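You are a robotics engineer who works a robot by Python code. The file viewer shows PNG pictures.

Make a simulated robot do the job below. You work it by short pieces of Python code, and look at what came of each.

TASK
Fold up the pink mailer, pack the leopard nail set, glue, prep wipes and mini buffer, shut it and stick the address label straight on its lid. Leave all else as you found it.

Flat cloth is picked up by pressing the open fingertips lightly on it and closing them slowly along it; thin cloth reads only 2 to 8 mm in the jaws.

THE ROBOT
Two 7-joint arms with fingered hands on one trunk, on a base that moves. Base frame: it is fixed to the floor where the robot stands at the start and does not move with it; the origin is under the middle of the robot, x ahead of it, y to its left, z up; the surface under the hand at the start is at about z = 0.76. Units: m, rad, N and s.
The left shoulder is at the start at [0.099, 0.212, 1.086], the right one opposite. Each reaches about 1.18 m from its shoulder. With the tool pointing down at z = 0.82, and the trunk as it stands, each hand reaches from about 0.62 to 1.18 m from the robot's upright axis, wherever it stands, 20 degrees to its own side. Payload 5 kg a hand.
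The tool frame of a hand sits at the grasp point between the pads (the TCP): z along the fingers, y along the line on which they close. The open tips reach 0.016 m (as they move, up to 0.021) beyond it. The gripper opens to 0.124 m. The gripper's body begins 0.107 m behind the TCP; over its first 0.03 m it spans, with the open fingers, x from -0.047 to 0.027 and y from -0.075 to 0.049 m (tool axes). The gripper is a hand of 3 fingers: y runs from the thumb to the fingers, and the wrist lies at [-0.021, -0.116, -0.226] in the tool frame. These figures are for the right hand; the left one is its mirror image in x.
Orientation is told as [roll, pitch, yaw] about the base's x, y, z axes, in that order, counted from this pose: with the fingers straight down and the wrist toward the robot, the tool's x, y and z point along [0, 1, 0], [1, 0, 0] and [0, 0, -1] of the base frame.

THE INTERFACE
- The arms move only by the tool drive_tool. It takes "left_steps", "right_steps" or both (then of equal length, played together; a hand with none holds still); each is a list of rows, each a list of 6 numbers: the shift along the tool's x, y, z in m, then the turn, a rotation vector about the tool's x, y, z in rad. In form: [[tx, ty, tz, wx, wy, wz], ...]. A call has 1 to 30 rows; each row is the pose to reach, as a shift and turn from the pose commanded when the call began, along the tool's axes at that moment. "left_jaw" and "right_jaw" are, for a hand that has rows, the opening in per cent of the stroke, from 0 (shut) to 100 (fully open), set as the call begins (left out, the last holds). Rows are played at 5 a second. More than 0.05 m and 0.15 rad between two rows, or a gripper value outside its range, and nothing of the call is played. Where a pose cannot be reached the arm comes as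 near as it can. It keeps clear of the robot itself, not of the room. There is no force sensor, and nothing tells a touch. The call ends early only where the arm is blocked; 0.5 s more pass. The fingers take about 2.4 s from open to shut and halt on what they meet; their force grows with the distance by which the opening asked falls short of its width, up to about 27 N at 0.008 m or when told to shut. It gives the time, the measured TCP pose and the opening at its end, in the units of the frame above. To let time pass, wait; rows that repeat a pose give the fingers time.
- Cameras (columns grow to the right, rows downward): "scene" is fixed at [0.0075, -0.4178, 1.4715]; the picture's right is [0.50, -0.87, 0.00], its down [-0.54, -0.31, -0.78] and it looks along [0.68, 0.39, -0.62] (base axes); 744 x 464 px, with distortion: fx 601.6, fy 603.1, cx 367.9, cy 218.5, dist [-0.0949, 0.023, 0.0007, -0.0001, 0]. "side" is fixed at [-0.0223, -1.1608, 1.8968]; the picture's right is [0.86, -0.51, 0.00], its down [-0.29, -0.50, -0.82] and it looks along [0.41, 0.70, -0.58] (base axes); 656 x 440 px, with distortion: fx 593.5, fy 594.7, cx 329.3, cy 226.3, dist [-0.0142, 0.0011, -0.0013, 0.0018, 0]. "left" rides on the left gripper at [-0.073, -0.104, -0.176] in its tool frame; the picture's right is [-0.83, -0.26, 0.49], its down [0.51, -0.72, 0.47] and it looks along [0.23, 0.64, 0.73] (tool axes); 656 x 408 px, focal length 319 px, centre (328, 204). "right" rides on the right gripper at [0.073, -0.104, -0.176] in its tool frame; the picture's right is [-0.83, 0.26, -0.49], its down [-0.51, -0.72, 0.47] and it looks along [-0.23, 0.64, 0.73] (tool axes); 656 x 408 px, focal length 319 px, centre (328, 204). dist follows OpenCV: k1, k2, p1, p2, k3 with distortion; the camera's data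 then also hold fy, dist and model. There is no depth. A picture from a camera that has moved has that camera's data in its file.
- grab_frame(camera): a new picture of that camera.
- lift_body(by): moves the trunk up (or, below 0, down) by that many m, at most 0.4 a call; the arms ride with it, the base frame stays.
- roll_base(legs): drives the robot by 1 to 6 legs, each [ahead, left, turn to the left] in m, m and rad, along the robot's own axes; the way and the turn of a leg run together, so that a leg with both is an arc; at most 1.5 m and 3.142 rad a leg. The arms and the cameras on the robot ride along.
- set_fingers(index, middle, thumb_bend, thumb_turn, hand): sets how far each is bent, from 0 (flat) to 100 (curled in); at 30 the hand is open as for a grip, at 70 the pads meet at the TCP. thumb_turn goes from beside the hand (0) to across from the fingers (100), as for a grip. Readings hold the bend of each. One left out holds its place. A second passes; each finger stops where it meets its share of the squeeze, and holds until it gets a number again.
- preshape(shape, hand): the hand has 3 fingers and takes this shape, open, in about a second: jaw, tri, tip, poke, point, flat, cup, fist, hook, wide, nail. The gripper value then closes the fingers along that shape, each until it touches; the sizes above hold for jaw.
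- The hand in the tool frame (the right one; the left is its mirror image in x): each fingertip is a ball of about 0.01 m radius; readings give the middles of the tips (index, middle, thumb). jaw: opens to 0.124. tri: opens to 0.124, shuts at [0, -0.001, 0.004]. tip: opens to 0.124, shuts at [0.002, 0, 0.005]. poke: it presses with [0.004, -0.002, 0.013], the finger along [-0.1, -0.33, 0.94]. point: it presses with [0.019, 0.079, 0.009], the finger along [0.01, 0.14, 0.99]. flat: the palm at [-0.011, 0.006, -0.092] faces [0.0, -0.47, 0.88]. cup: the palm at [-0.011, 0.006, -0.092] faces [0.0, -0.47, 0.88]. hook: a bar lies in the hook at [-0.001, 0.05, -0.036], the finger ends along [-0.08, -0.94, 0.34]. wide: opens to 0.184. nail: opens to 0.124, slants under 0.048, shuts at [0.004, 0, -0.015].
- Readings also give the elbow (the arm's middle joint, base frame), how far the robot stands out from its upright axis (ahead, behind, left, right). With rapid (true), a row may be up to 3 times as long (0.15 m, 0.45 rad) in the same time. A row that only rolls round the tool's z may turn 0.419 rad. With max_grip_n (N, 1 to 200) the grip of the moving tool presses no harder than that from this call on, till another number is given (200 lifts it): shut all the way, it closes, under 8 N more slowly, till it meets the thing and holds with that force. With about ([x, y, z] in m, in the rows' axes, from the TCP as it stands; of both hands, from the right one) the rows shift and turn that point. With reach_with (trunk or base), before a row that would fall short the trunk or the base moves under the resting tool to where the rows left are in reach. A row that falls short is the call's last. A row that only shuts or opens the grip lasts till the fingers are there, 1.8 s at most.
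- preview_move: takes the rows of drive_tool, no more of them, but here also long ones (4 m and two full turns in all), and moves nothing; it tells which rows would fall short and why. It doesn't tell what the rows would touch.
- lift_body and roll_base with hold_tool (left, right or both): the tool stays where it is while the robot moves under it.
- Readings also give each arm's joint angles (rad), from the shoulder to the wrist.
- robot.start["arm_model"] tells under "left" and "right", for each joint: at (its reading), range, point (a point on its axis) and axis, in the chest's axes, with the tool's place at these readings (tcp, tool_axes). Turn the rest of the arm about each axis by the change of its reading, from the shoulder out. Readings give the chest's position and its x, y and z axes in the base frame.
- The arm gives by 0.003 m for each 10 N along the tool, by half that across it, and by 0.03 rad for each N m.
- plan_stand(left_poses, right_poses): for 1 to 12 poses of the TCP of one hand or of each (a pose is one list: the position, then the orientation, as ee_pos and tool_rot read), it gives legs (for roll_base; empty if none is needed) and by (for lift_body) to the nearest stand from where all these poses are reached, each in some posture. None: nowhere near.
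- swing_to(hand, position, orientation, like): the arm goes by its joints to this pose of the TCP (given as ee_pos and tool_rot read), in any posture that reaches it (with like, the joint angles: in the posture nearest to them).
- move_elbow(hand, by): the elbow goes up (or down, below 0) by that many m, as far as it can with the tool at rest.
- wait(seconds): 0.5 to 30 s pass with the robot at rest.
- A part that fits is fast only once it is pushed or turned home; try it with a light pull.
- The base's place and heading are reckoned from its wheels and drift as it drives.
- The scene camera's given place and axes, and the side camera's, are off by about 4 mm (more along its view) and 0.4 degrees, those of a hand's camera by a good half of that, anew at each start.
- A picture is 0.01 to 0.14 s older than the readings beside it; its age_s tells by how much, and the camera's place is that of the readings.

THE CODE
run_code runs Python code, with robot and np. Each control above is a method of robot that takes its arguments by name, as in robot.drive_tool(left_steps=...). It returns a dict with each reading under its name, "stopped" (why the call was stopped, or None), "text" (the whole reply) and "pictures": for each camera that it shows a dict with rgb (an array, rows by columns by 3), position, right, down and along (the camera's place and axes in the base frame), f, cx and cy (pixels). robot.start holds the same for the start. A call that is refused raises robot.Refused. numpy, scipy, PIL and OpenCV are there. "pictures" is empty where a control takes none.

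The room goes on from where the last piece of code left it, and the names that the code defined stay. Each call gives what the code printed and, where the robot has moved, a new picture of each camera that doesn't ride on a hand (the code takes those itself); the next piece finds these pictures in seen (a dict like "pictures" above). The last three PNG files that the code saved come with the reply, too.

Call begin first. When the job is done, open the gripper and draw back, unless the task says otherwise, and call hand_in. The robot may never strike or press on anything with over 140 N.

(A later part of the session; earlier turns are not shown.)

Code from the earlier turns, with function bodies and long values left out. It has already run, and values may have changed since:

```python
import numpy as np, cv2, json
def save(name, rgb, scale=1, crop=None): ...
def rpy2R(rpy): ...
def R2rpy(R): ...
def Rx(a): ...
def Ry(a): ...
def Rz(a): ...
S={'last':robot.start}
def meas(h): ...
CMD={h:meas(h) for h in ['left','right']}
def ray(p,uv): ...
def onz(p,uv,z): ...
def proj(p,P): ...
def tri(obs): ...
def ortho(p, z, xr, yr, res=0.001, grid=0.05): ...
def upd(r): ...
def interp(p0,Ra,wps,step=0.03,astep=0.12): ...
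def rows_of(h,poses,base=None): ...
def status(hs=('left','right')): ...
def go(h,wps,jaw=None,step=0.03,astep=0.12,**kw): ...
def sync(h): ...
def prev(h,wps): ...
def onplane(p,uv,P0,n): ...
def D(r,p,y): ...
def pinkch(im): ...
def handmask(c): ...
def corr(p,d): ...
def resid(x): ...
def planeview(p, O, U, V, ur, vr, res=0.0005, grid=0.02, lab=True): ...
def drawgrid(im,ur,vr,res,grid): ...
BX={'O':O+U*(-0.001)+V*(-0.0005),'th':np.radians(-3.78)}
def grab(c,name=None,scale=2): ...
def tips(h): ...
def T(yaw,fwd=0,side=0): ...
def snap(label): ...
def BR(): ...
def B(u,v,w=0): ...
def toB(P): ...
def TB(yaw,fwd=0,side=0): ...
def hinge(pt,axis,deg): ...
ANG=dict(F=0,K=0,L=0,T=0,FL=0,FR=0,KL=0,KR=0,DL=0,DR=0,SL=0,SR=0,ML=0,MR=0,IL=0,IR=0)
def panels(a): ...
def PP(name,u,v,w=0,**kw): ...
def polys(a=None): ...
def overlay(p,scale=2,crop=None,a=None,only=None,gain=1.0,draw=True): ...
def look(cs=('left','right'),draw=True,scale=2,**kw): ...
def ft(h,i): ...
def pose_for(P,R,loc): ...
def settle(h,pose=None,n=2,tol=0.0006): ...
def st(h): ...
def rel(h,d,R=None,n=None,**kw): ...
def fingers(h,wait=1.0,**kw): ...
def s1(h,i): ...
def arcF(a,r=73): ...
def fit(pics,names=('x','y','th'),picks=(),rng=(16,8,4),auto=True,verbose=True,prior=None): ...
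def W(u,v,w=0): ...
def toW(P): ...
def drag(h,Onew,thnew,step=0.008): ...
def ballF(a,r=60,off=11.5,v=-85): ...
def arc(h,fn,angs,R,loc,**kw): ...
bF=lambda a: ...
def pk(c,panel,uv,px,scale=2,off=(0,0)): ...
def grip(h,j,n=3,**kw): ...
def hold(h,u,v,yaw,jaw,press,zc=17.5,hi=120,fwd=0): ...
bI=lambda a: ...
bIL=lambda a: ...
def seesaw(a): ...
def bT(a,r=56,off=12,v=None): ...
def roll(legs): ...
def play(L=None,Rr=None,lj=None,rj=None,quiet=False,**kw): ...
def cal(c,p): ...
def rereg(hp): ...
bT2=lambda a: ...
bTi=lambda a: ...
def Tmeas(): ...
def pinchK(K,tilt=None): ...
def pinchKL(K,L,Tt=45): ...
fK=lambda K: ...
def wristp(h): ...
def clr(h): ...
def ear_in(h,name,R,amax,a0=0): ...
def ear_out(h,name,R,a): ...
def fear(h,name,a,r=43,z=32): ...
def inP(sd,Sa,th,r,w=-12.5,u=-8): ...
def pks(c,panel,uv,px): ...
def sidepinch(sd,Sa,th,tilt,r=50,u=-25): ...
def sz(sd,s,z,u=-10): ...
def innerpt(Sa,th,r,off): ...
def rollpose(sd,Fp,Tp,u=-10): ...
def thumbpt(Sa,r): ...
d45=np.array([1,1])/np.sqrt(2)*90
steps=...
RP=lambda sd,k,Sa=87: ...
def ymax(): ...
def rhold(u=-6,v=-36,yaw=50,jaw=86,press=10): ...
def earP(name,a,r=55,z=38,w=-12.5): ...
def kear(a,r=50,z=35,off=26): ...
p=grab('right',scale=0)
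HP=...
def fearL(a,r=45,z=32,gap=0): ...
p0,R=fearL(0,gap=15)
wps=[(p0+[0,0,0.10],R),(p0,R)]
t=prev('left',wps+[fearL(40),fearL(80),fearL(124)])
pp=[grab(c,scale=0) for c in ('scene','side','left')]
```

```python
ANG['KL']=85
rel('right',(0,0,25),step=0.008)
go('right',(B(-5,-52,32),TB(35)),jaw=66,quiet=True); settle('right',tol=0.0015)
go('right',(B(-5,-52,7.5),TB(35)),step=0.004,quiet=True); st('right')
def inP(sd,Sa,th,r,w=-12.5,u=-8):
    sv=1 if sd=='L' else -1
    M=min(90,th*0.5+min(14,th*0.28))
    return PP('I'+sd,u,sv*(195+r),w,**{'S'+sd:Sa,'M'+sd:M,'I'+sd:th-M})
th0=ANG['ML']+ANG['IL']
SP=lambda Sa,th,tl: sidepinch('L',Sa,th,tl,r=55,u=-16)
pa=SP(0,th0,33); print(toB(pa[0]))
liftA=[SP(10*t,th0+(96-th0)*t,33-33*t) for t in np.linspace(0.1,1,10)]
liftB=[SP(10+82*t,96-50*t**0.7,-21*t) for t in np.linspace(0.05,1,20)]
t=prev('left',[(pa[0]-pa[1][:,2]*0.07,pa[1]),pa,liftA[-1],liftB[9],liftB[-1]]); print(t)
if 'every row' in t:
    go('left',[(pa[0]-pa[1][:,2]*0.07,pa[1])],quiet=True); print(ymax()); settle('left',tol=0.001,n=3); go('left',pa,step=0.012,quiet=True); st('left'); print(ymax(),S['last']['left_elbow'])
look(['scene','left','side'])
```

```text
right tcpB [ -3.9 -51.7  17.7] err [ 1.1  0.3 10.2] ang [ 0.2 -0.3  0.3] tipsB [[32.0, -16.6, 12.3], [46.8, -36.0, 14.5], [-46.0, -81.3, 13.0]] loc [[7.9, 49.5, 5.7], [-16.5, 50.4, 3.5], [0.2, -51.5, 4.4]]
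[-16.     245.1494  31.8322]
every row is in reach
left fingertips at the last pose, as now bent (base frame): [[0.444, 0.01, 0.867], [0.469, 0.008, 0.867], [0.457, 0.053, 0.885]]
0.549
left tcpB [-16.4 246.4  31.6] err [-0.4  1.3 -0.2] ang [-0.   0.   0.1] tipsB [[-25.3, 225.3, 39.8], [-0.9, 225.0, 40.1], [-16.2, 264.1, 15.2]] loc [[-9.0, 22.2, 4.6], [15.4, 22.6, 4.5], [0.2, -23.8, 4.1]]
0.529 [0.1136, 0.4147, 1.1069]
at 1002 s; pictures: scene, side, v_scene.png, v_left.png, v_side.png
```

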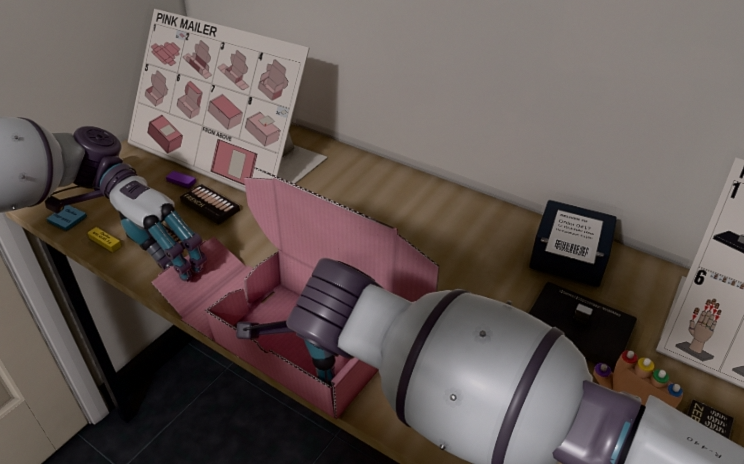

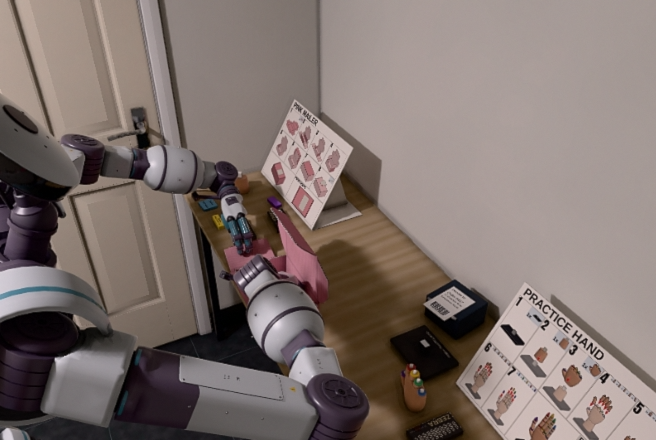

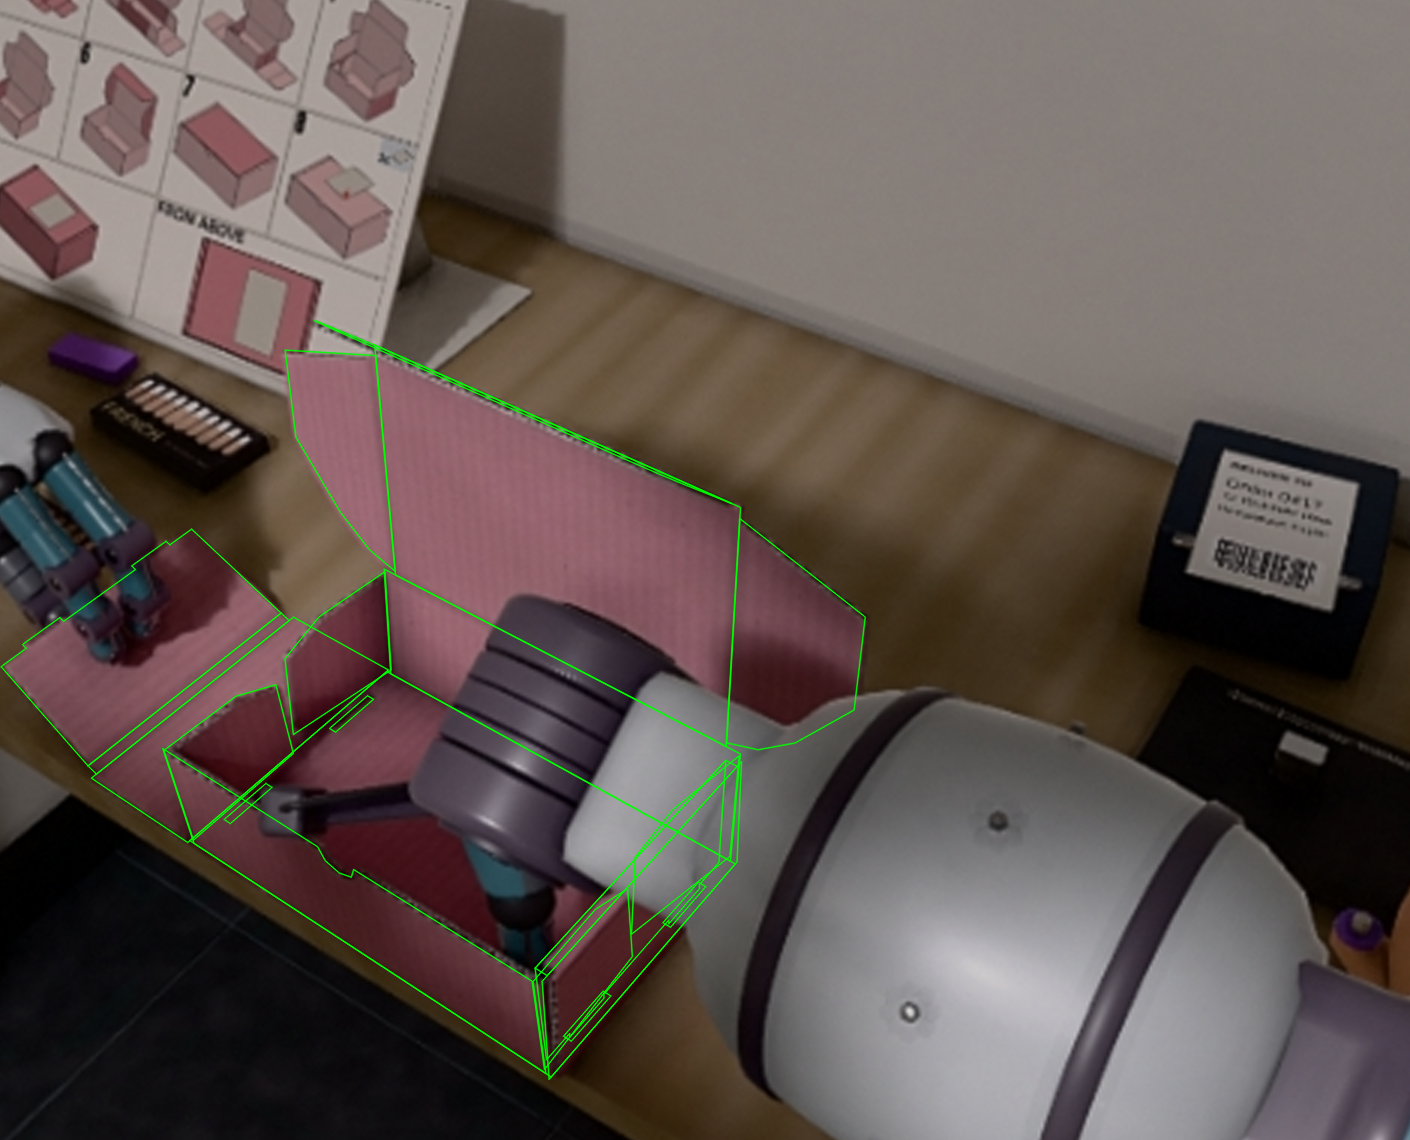

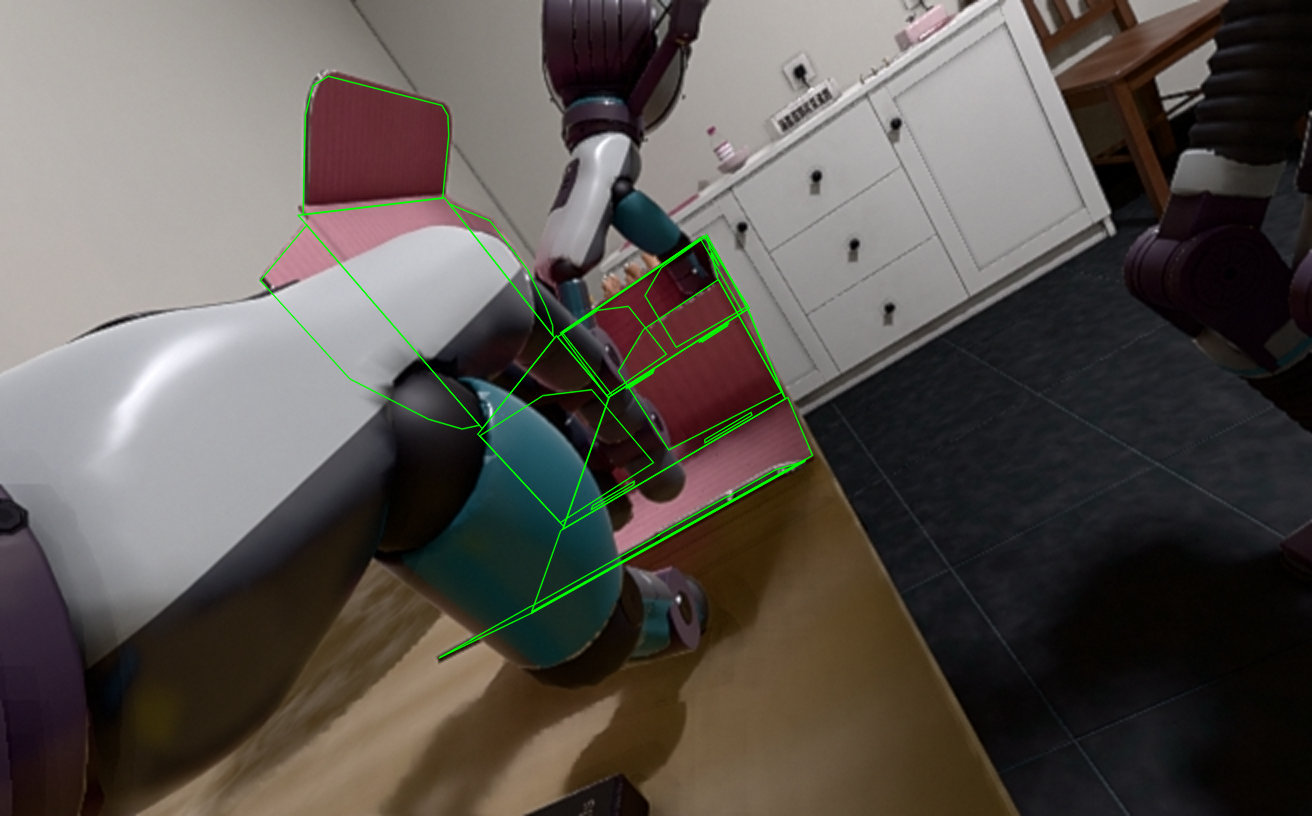

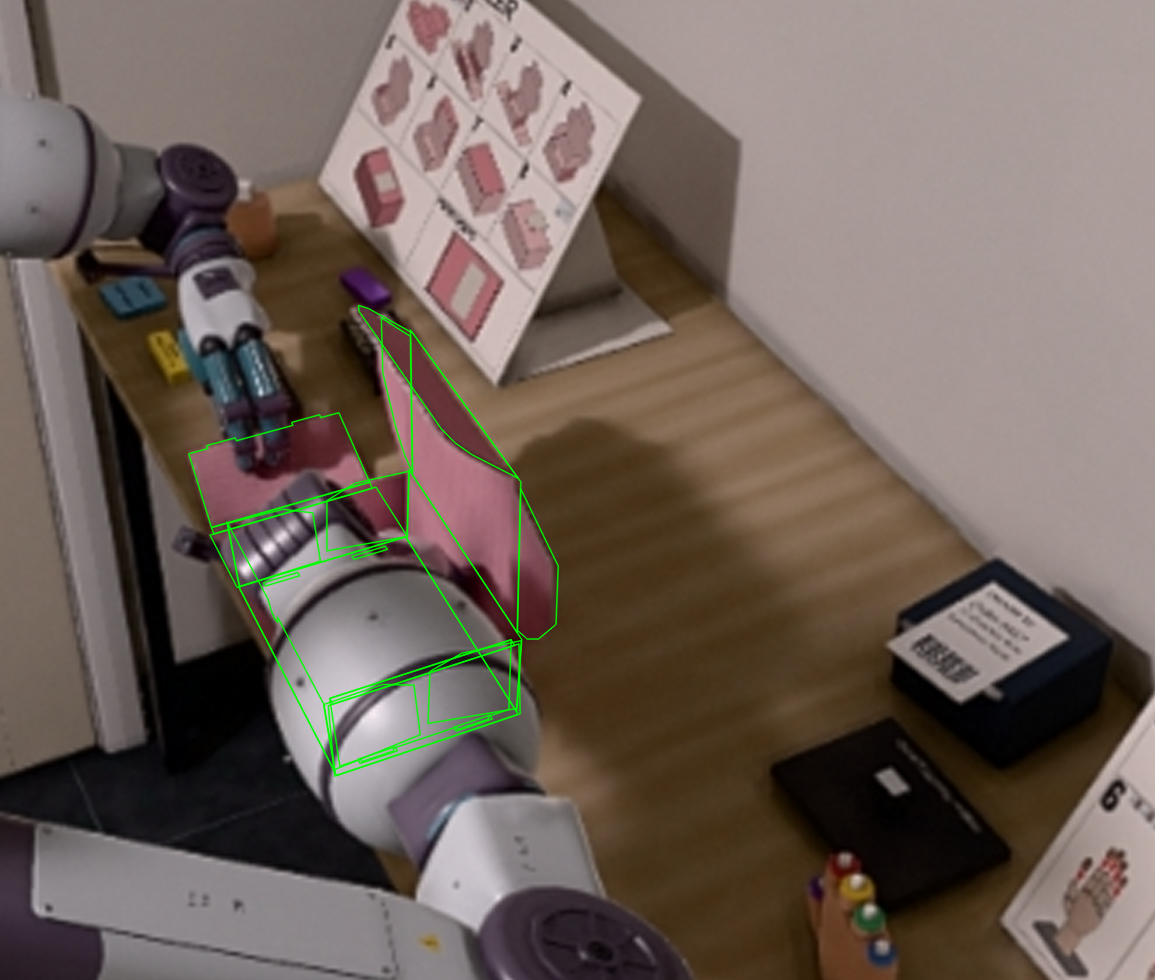

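```python
rel('left',(0,0,2),quiet=True)
grip('left',0,n=5,max_grip_n=20)
ok=go('left',liftA,step=0.012,quiet=True); st('left'); print(ymax())
ANG.update(SL=10,ML=62,IL=34)
p=grab('scene',scale=0); save('mid.png',overlay(p,3,(100,150,400,400)))
ok=ok and go('left',liftB,step=0.012,quiet=True); st('left'); st('right'); print(S['last']['left_finger_gap'],ymax())
ANG.update(SL=92,ML=36,IL=10,KL=90)
look(['scene','right'])
```

```text
left gap 0.0032 loc [[-9.4, 10.1, 3.8], [15.3, 11.0, 5.2], [0.1, -9.2, 2.8]]
left tcpB [-15.9 176.1  76.2] err [0.1 1.8 0.5] ang [ 0.   0.3 -0.1] tipsB [[-25.4, 166.0, 72.5], [-0.6, 166.5, 70.8], [-16.2, 183.1, 74.1]] loc [[-9.4, 10.1, 3.8], [15.4, 9.5, 5.3], [-0.3, -7.0, 2.1]]
0.509
left tcpB [-17.   67.6 117.7] err [-1.   1.  -0.9] ang [ 0.7  0.5 -0.1] tipsB [[-26.5, 59.6, 110.5], [-1.2, 61.4, 109.1], [-16.9, 76.4, 118.6]] loc [[-9.4, 10.1, 3.8], [15.9, 8.9, 5.6], [0.1, -8.5, 2.4]]
right tcpB [ -3.8 -51.6  17.4] err [1.2 0.4 9.9] ang [ 0.2 -0.1  0.4] tipsB [[31.9, -14.9, 12.6], [46.9, -35.8, 14.1], [-45.6, -82.7, 15.5]] loc [[9.2, 50.3, 5.0], [-16.5, 50.4, 3.5], [-1.2, -52.1, 1.7]]
0.0034 0.463
at 1012 s; pictures: scene, side, mid.png, v_scene.png, v_right.png
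```

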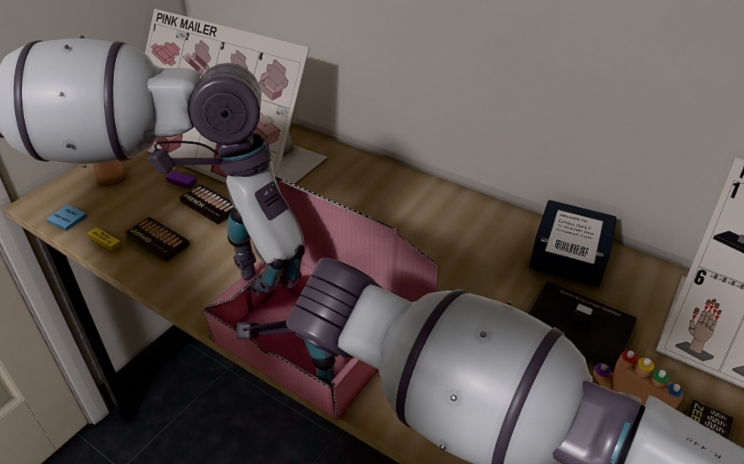

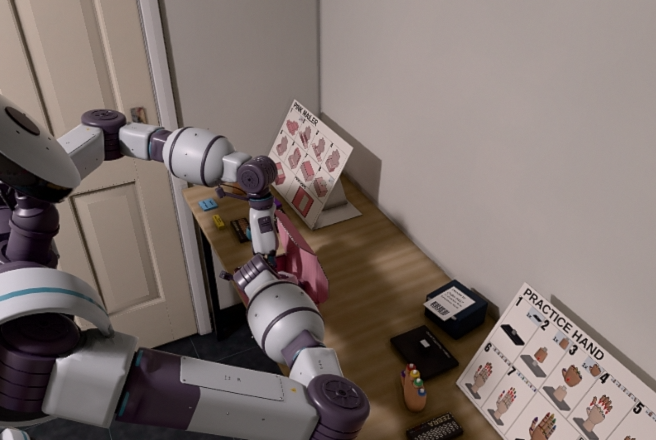

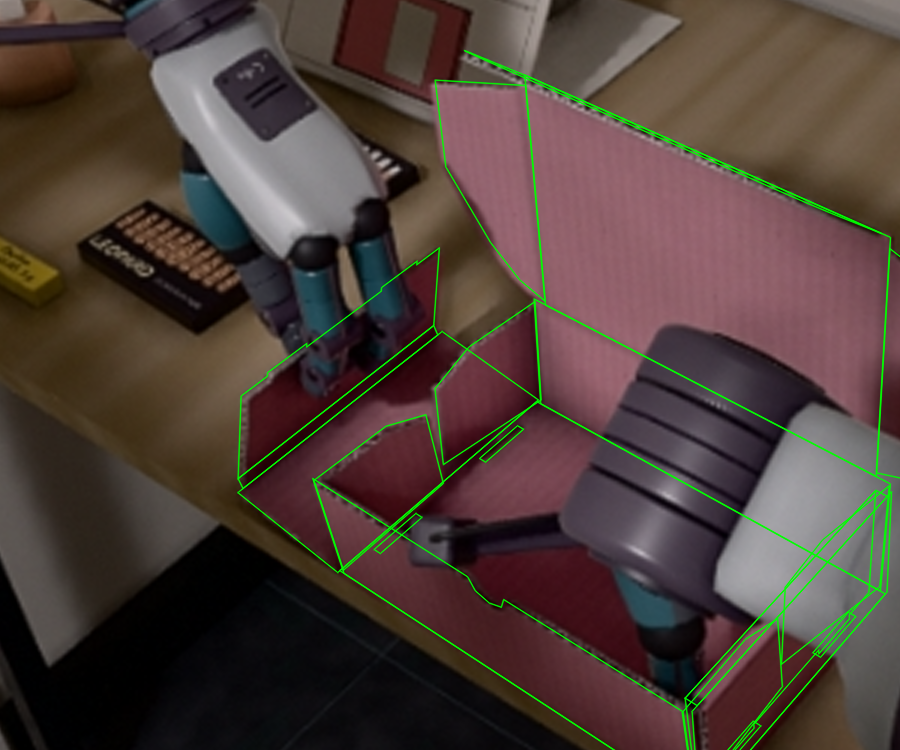

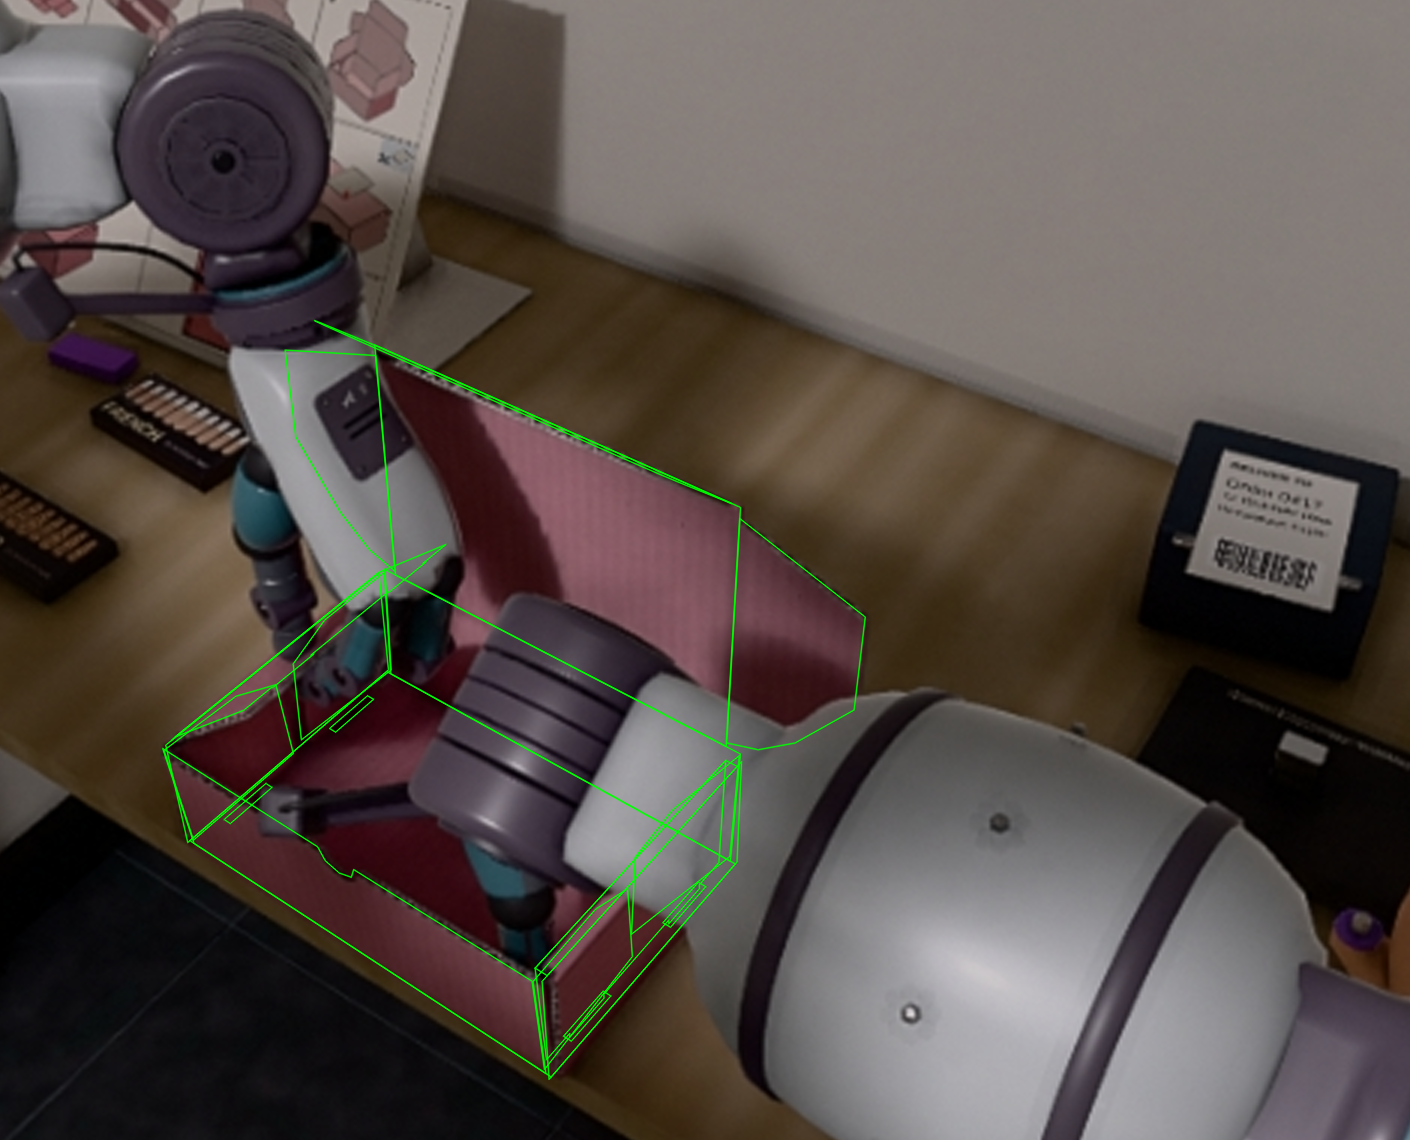

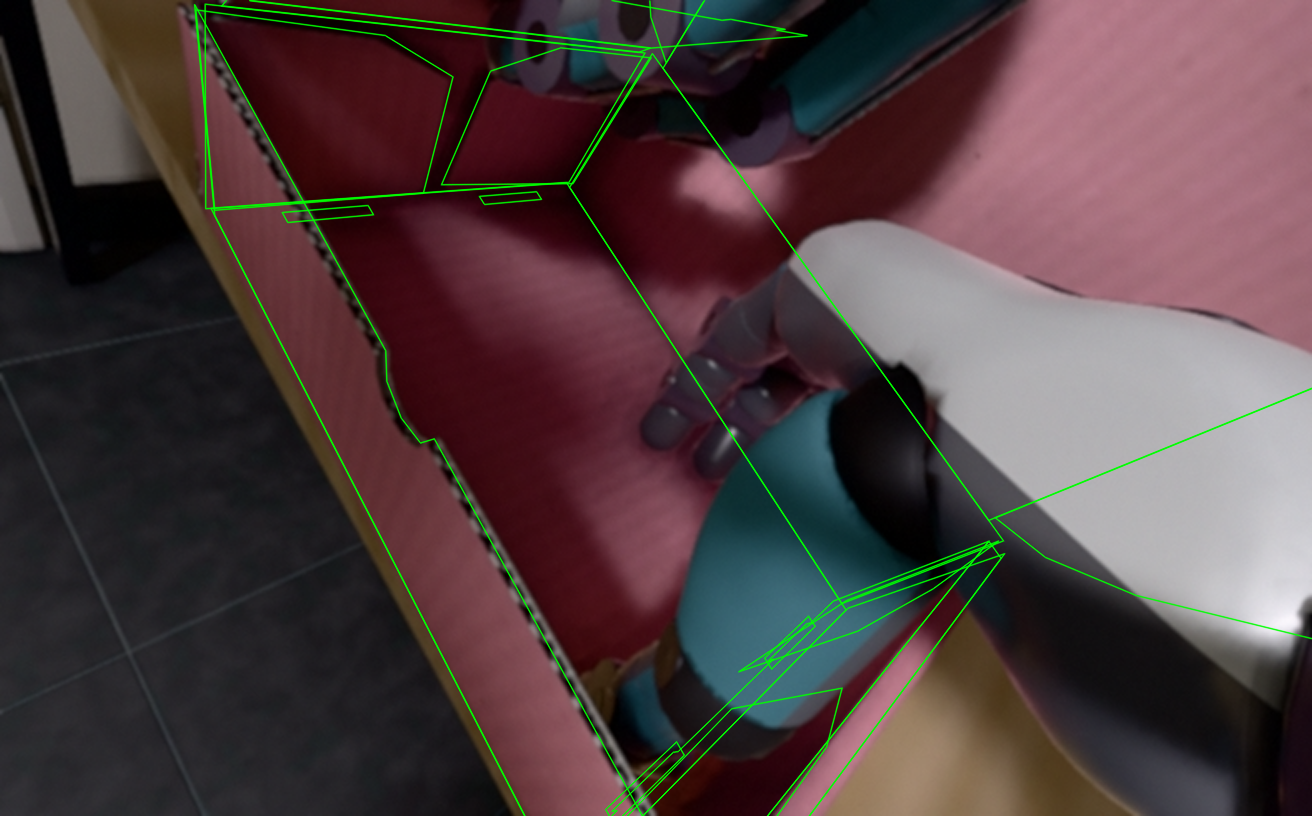

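```python
upd(robot.wait(seconds=30)); upd(robot.wait(seconds=8))
ok=go('left',[SP(Sa,46,-21+(92-Sa)*0.6) for Sa in (87,82,77)],step=0.012,quiet=True)
grip('left',50,n=5,max_grip_n=200)
p,R=CMD['left']; go('left',(p-R[:,2]*0.055,R),quiet=True)
go('left',(B(-20,190,200),TB(-90,25)),quiet=True); st('left'); print(ymax())
ANG.update(SL=70,ML=38,IL=10)
pp=[grab(c,scale=0) for c in ('scene','side','left')]
fit(pp,names=('x','y','th'),rng=(8,4))
look(['scene','left','right'])
```

```text
left gap 0.0587 loc [[-7.8, 41.4, 5.5], [15.3, 40.3, 5.6], [-0.5, -42.2, 4.8]]
left tcpB [-22.  189.8 203.3] err [-2.  -0.2  3.3] ang [-0.3 -0.1 -0.3] tipsB [[-30.0, 150.0, 216.0], [-7.7, 149.9, 216.6], [-22.3, 225.9, 180.9]] loc [[-7.8, 41.4, 5.5], [14.5, 41.7, 5.0], [-0.5, -42.2, 4.8]]
0.52
fit {'x': 465.1, 'y': -41.4, 'th': -4.2} n {'base': 41, 'F': 38, 'K': 1, 'L': 43, 'T': 42, 'FL': 3, 'KL': 4, 'DL': 22, 'SL': 14, 'ML': 2, 'IL': 11, 'DR': 42, 'SR': 12, 'KR': 1, 'IR': 1} med 0.61 picks []
at 1056 s; pictures: scene, side, v_scene.png, v_left.png, v_right.png
```

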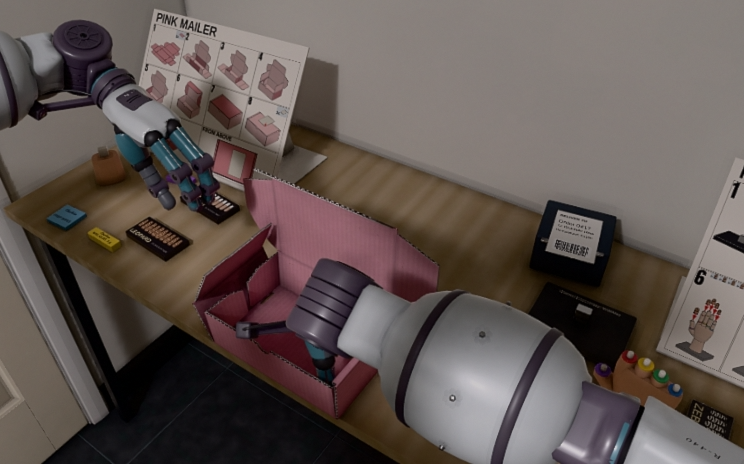

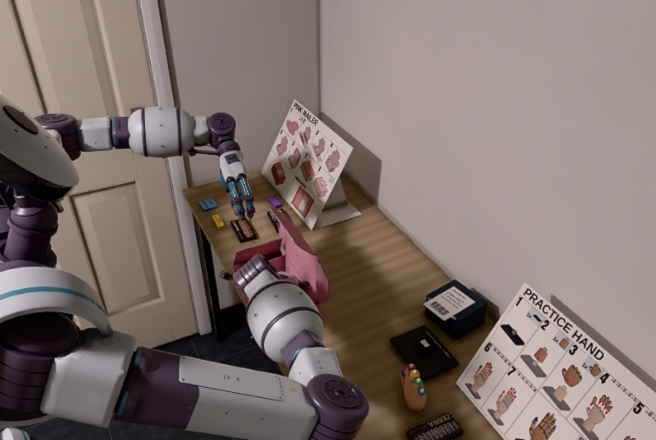

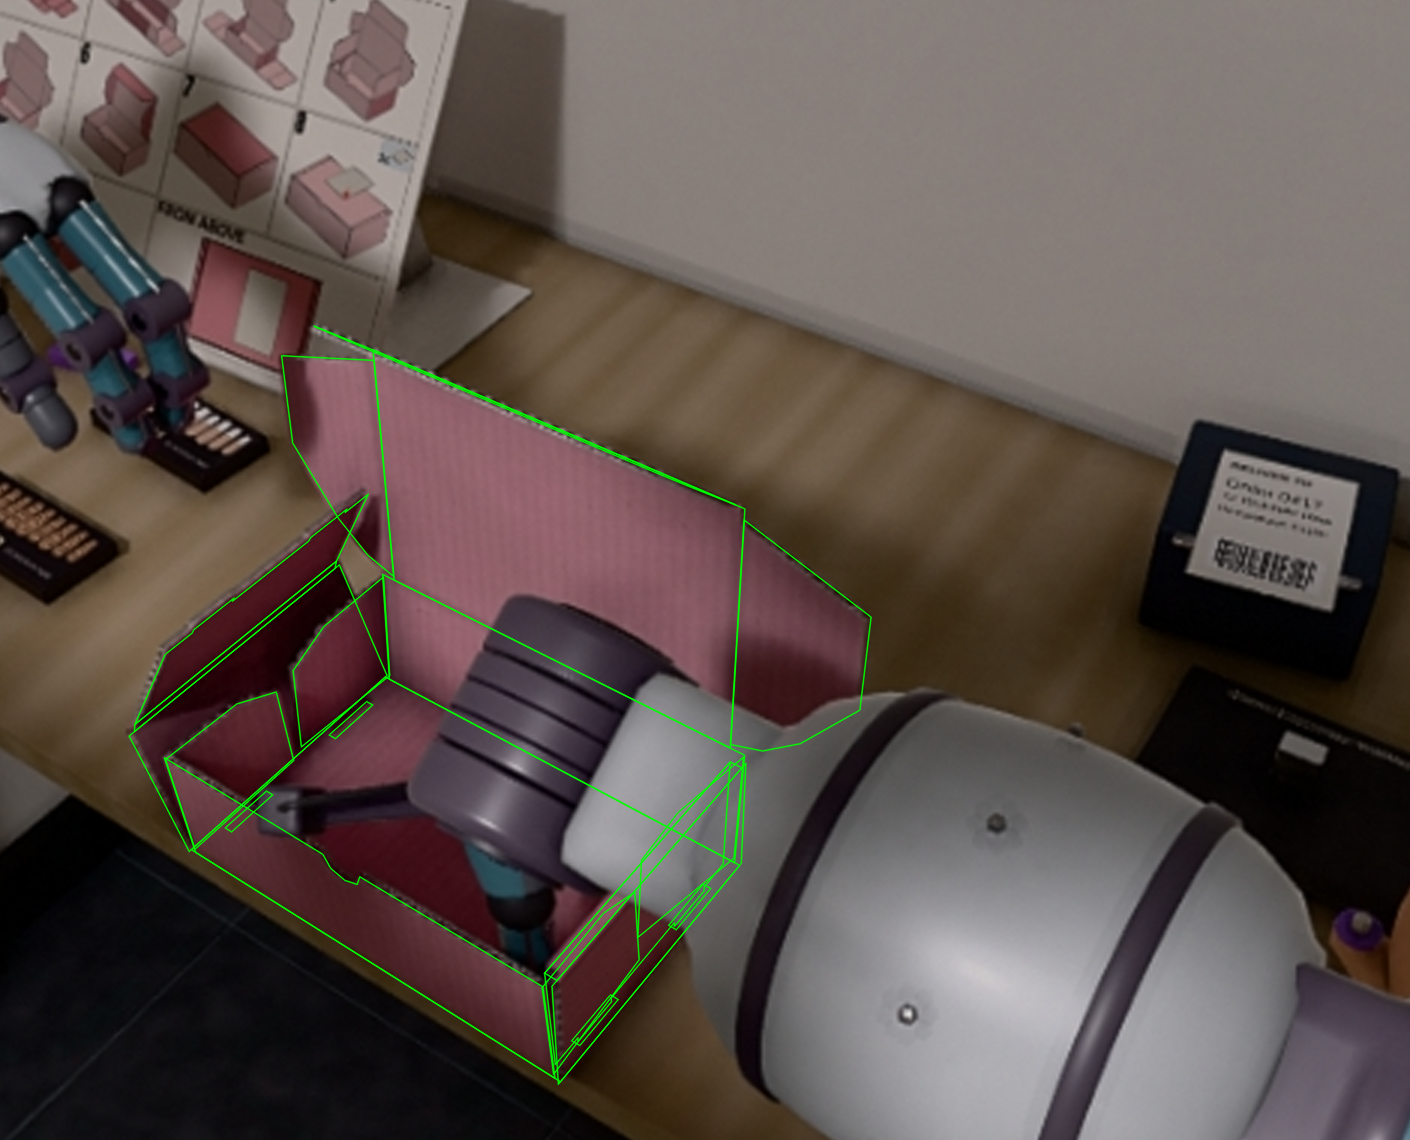

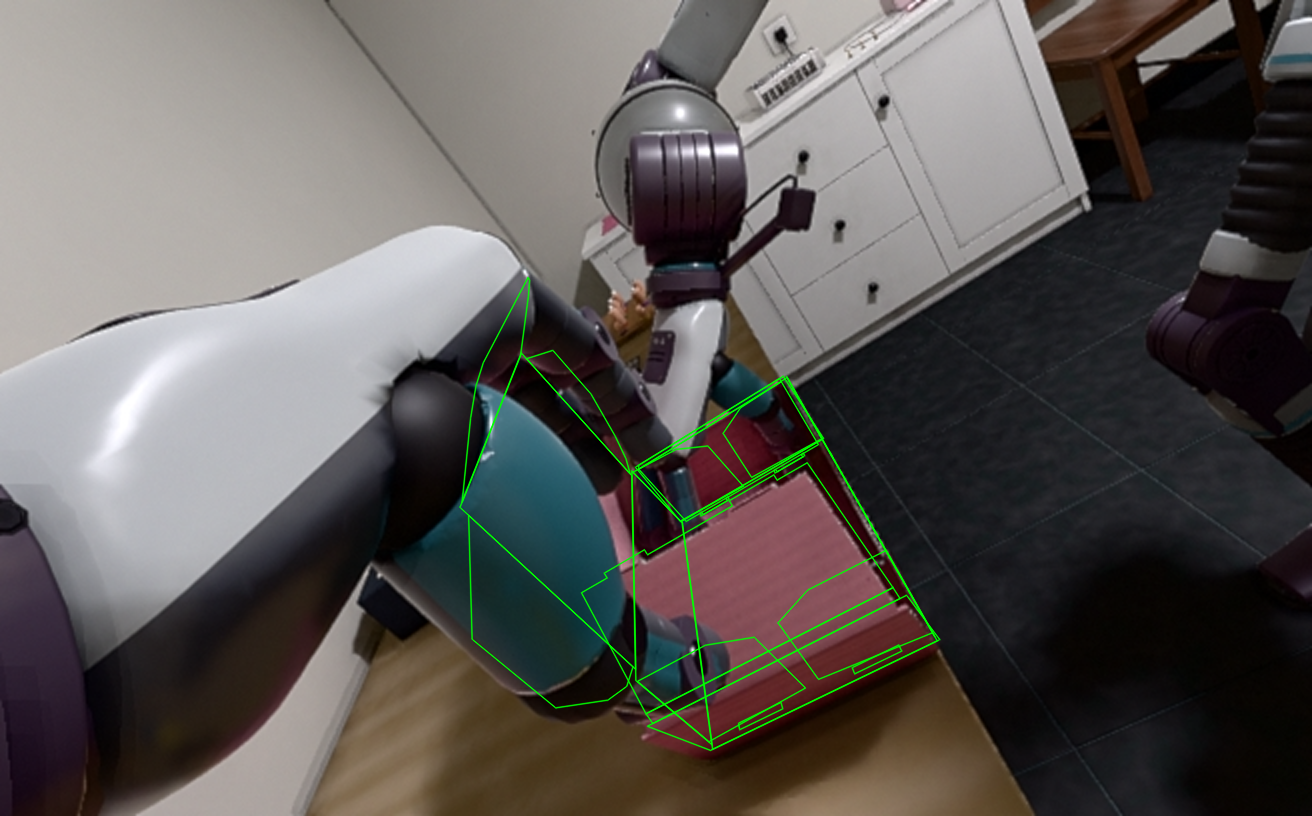

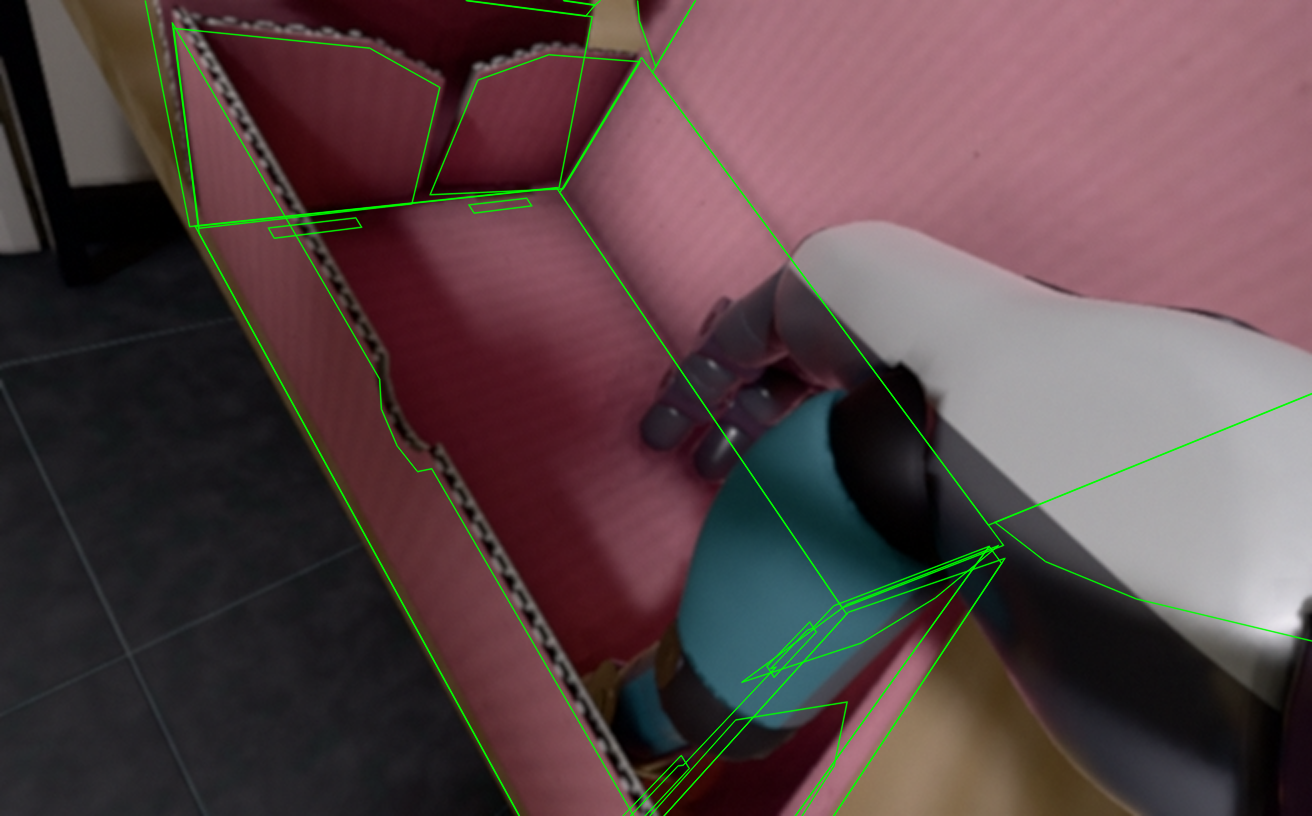

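```python
BX['O'][:2]=[0.4663,-0.0390]; BX['th']=np.radians(-4.5)
pre=[rollpose('L',F_,np.array(F_)-d45)[0] for F_ in [(-42,150),(-24,134),(-8,127),(12,123),(28,116),(40,106)]]
t=prev('left',pre+[RP('L',k)[0] for k in steps]); print(t)
if 'every row' in t:
    ok=go('left',pre[:2],jaw=56,quiet=True,max_grip_n=15); settle('left',tol=0.0015); print(ymax())
    ok=ok and go('left',pre[2:],step=0.01,quiet=True); st('left')
    for i,k in enumerate(steps[:8]):
        if not ok: break
        po,j,tl=RP('L',k,87 if i<2 else 88.5); ok=go('left',po,jaw=float(j),step=0.008,astep=0.07,quiet=True); st('left')
        if i==1:
            ANG.update(SL=88,ML=65,IL=27); p=grab('scene',scale=0); save('mid.png',overlay(p,3,(100,150,400,400)))
    ANG.update(SL=89,ML=92,IL=62); print(ymax())
    look(['scene','right'])
```

```text
every row is in reach
left fingertips at the last pose, as now bent (base frame): [[0.451, 0.036, 0.778], [0.474, 0.034, 0.778], [0.466, 0.116, 0.793]]
0.496
left tcpB [-10.4 109.2  76.4] err [-0.4 -1.4 -1.1] ang [-0.   0.   0.1] tipsB [[-17.9, 73.8, 104.9], [4.6, 73.6, 105.9], [-10.6, 139.4, 41.1]] loc [[-7.6, 45.2, 4.9], [14.9, 46.1, 4.4], [-0.1, -46.3, 3.6]]
left tcpB [ -8.9 101.8  71.1] err [ 1.1 -0.7 -2.6] ang [0.4 0.  0.1] tipsB [[-16.9, 68.3, 97.4], [6.0, 67.9, 98.1], [-9.2, 130.9, 36.2]] loc [[-8.1, 42.3, 5.1], [14.8, 43.1, 4.9], [-0.2, -45.2, 4.1]]
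left tcpB [-7.5 99.4 68.7] err [ 2.5 -0.3 -0.1] ang [ 0.1 -0.2  0. ] tipsB [[-14.9, 65.3, 88.9], [7.1, 63.9, 90.2], [-6.6, 129.1, 40.8]] loc [[-7.3, 39.3, 5.0], [14.7, 41.2, 4.9], [0.8, -40.5, 3.8]]
left tcpB [-10.4  95.1  62.6] err [-0.4 -0.8  0. ] ang [ 0.1  0.1 -0. ] tipsB [[-17.7, 58.0, 76.7], [4.3, 56.7, 77.5], [-9.6, 129.0, 40.2]] loc [[-7.3, 39.3, 5.0], [14.7, 40.9, 4.9], [0.8, -40.5, 3.8]]
left tcpB [-9.4 95.2 55.2] err [ 0.6  0.  -1.3] ang [0.2 0.  0.1] tipsB [[-18.2, 61.4, 61.6], [5.7, 59.9, 61.8], [-10.2, 128.2, 40.7]] loc [[-8.9, 34.0, 5.1], [15.0, 35.5, 5.4], [-0.7, -36.0, 2.8]]
left tcpB [-9.7 94.8 51.5] err [ 0.3 -1.   0.2] ang [ 0.3 -0.2  0.2] tipsB [[-18.8, 61.5, 54.3], [5.4, 59.1, 54.3], [-9.5, 127.8, 40.0]] loc [[-9.2, 33.1, 4.8], [15.0, 35.5, 5.4], [0.2, -34.7, 3.8]]
left tcpB [-9.1 95.9 45.6] err [ 0.9 -1.6 -0.6] ang [ 0.1 -0.1  0.3] tipsB [[-18.1, 66.0, 44.3], [6.5, 62.2, 45.6], [-8.8, 127.7, 38.7]] loc [[-9.2, 29.5, 4.8], [15.4, 33.5, 4.0], [0.4, -32.4, 3.1]]
left tcpB [-9.3 98.9 41.7] err [ 0.7 -0.6 -0.6] ang [0.2 0.2 0.4] tipsB [[-16.5, 73.2, 38.9], [6.2, 71.3, 38.0], [-9.7, 126.6, 38.2]] loc [[-7.4, 25.5, 3.6], [15.3, 27.6, 4.5], [-0.2, -27.8, 2.7]]
left tcpB [ -7.9 103.4  39.4] err [2.1 1.3 1.1] ang [ 0.5 -0.   0.4] tipsB [[-16.5, 81.7, 34.0], [7.9, 79.6, 34.7], [-9.4, 127.3, 37.4]] loc [[-8.7, 21.9, 4.4], [15.7, 24.1, 3.5], [-1.3, -23.8, 3.1]]
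0.488
at 1068 s; pictures: scene, side, mid.png, v_scene.png, v_right.png
```

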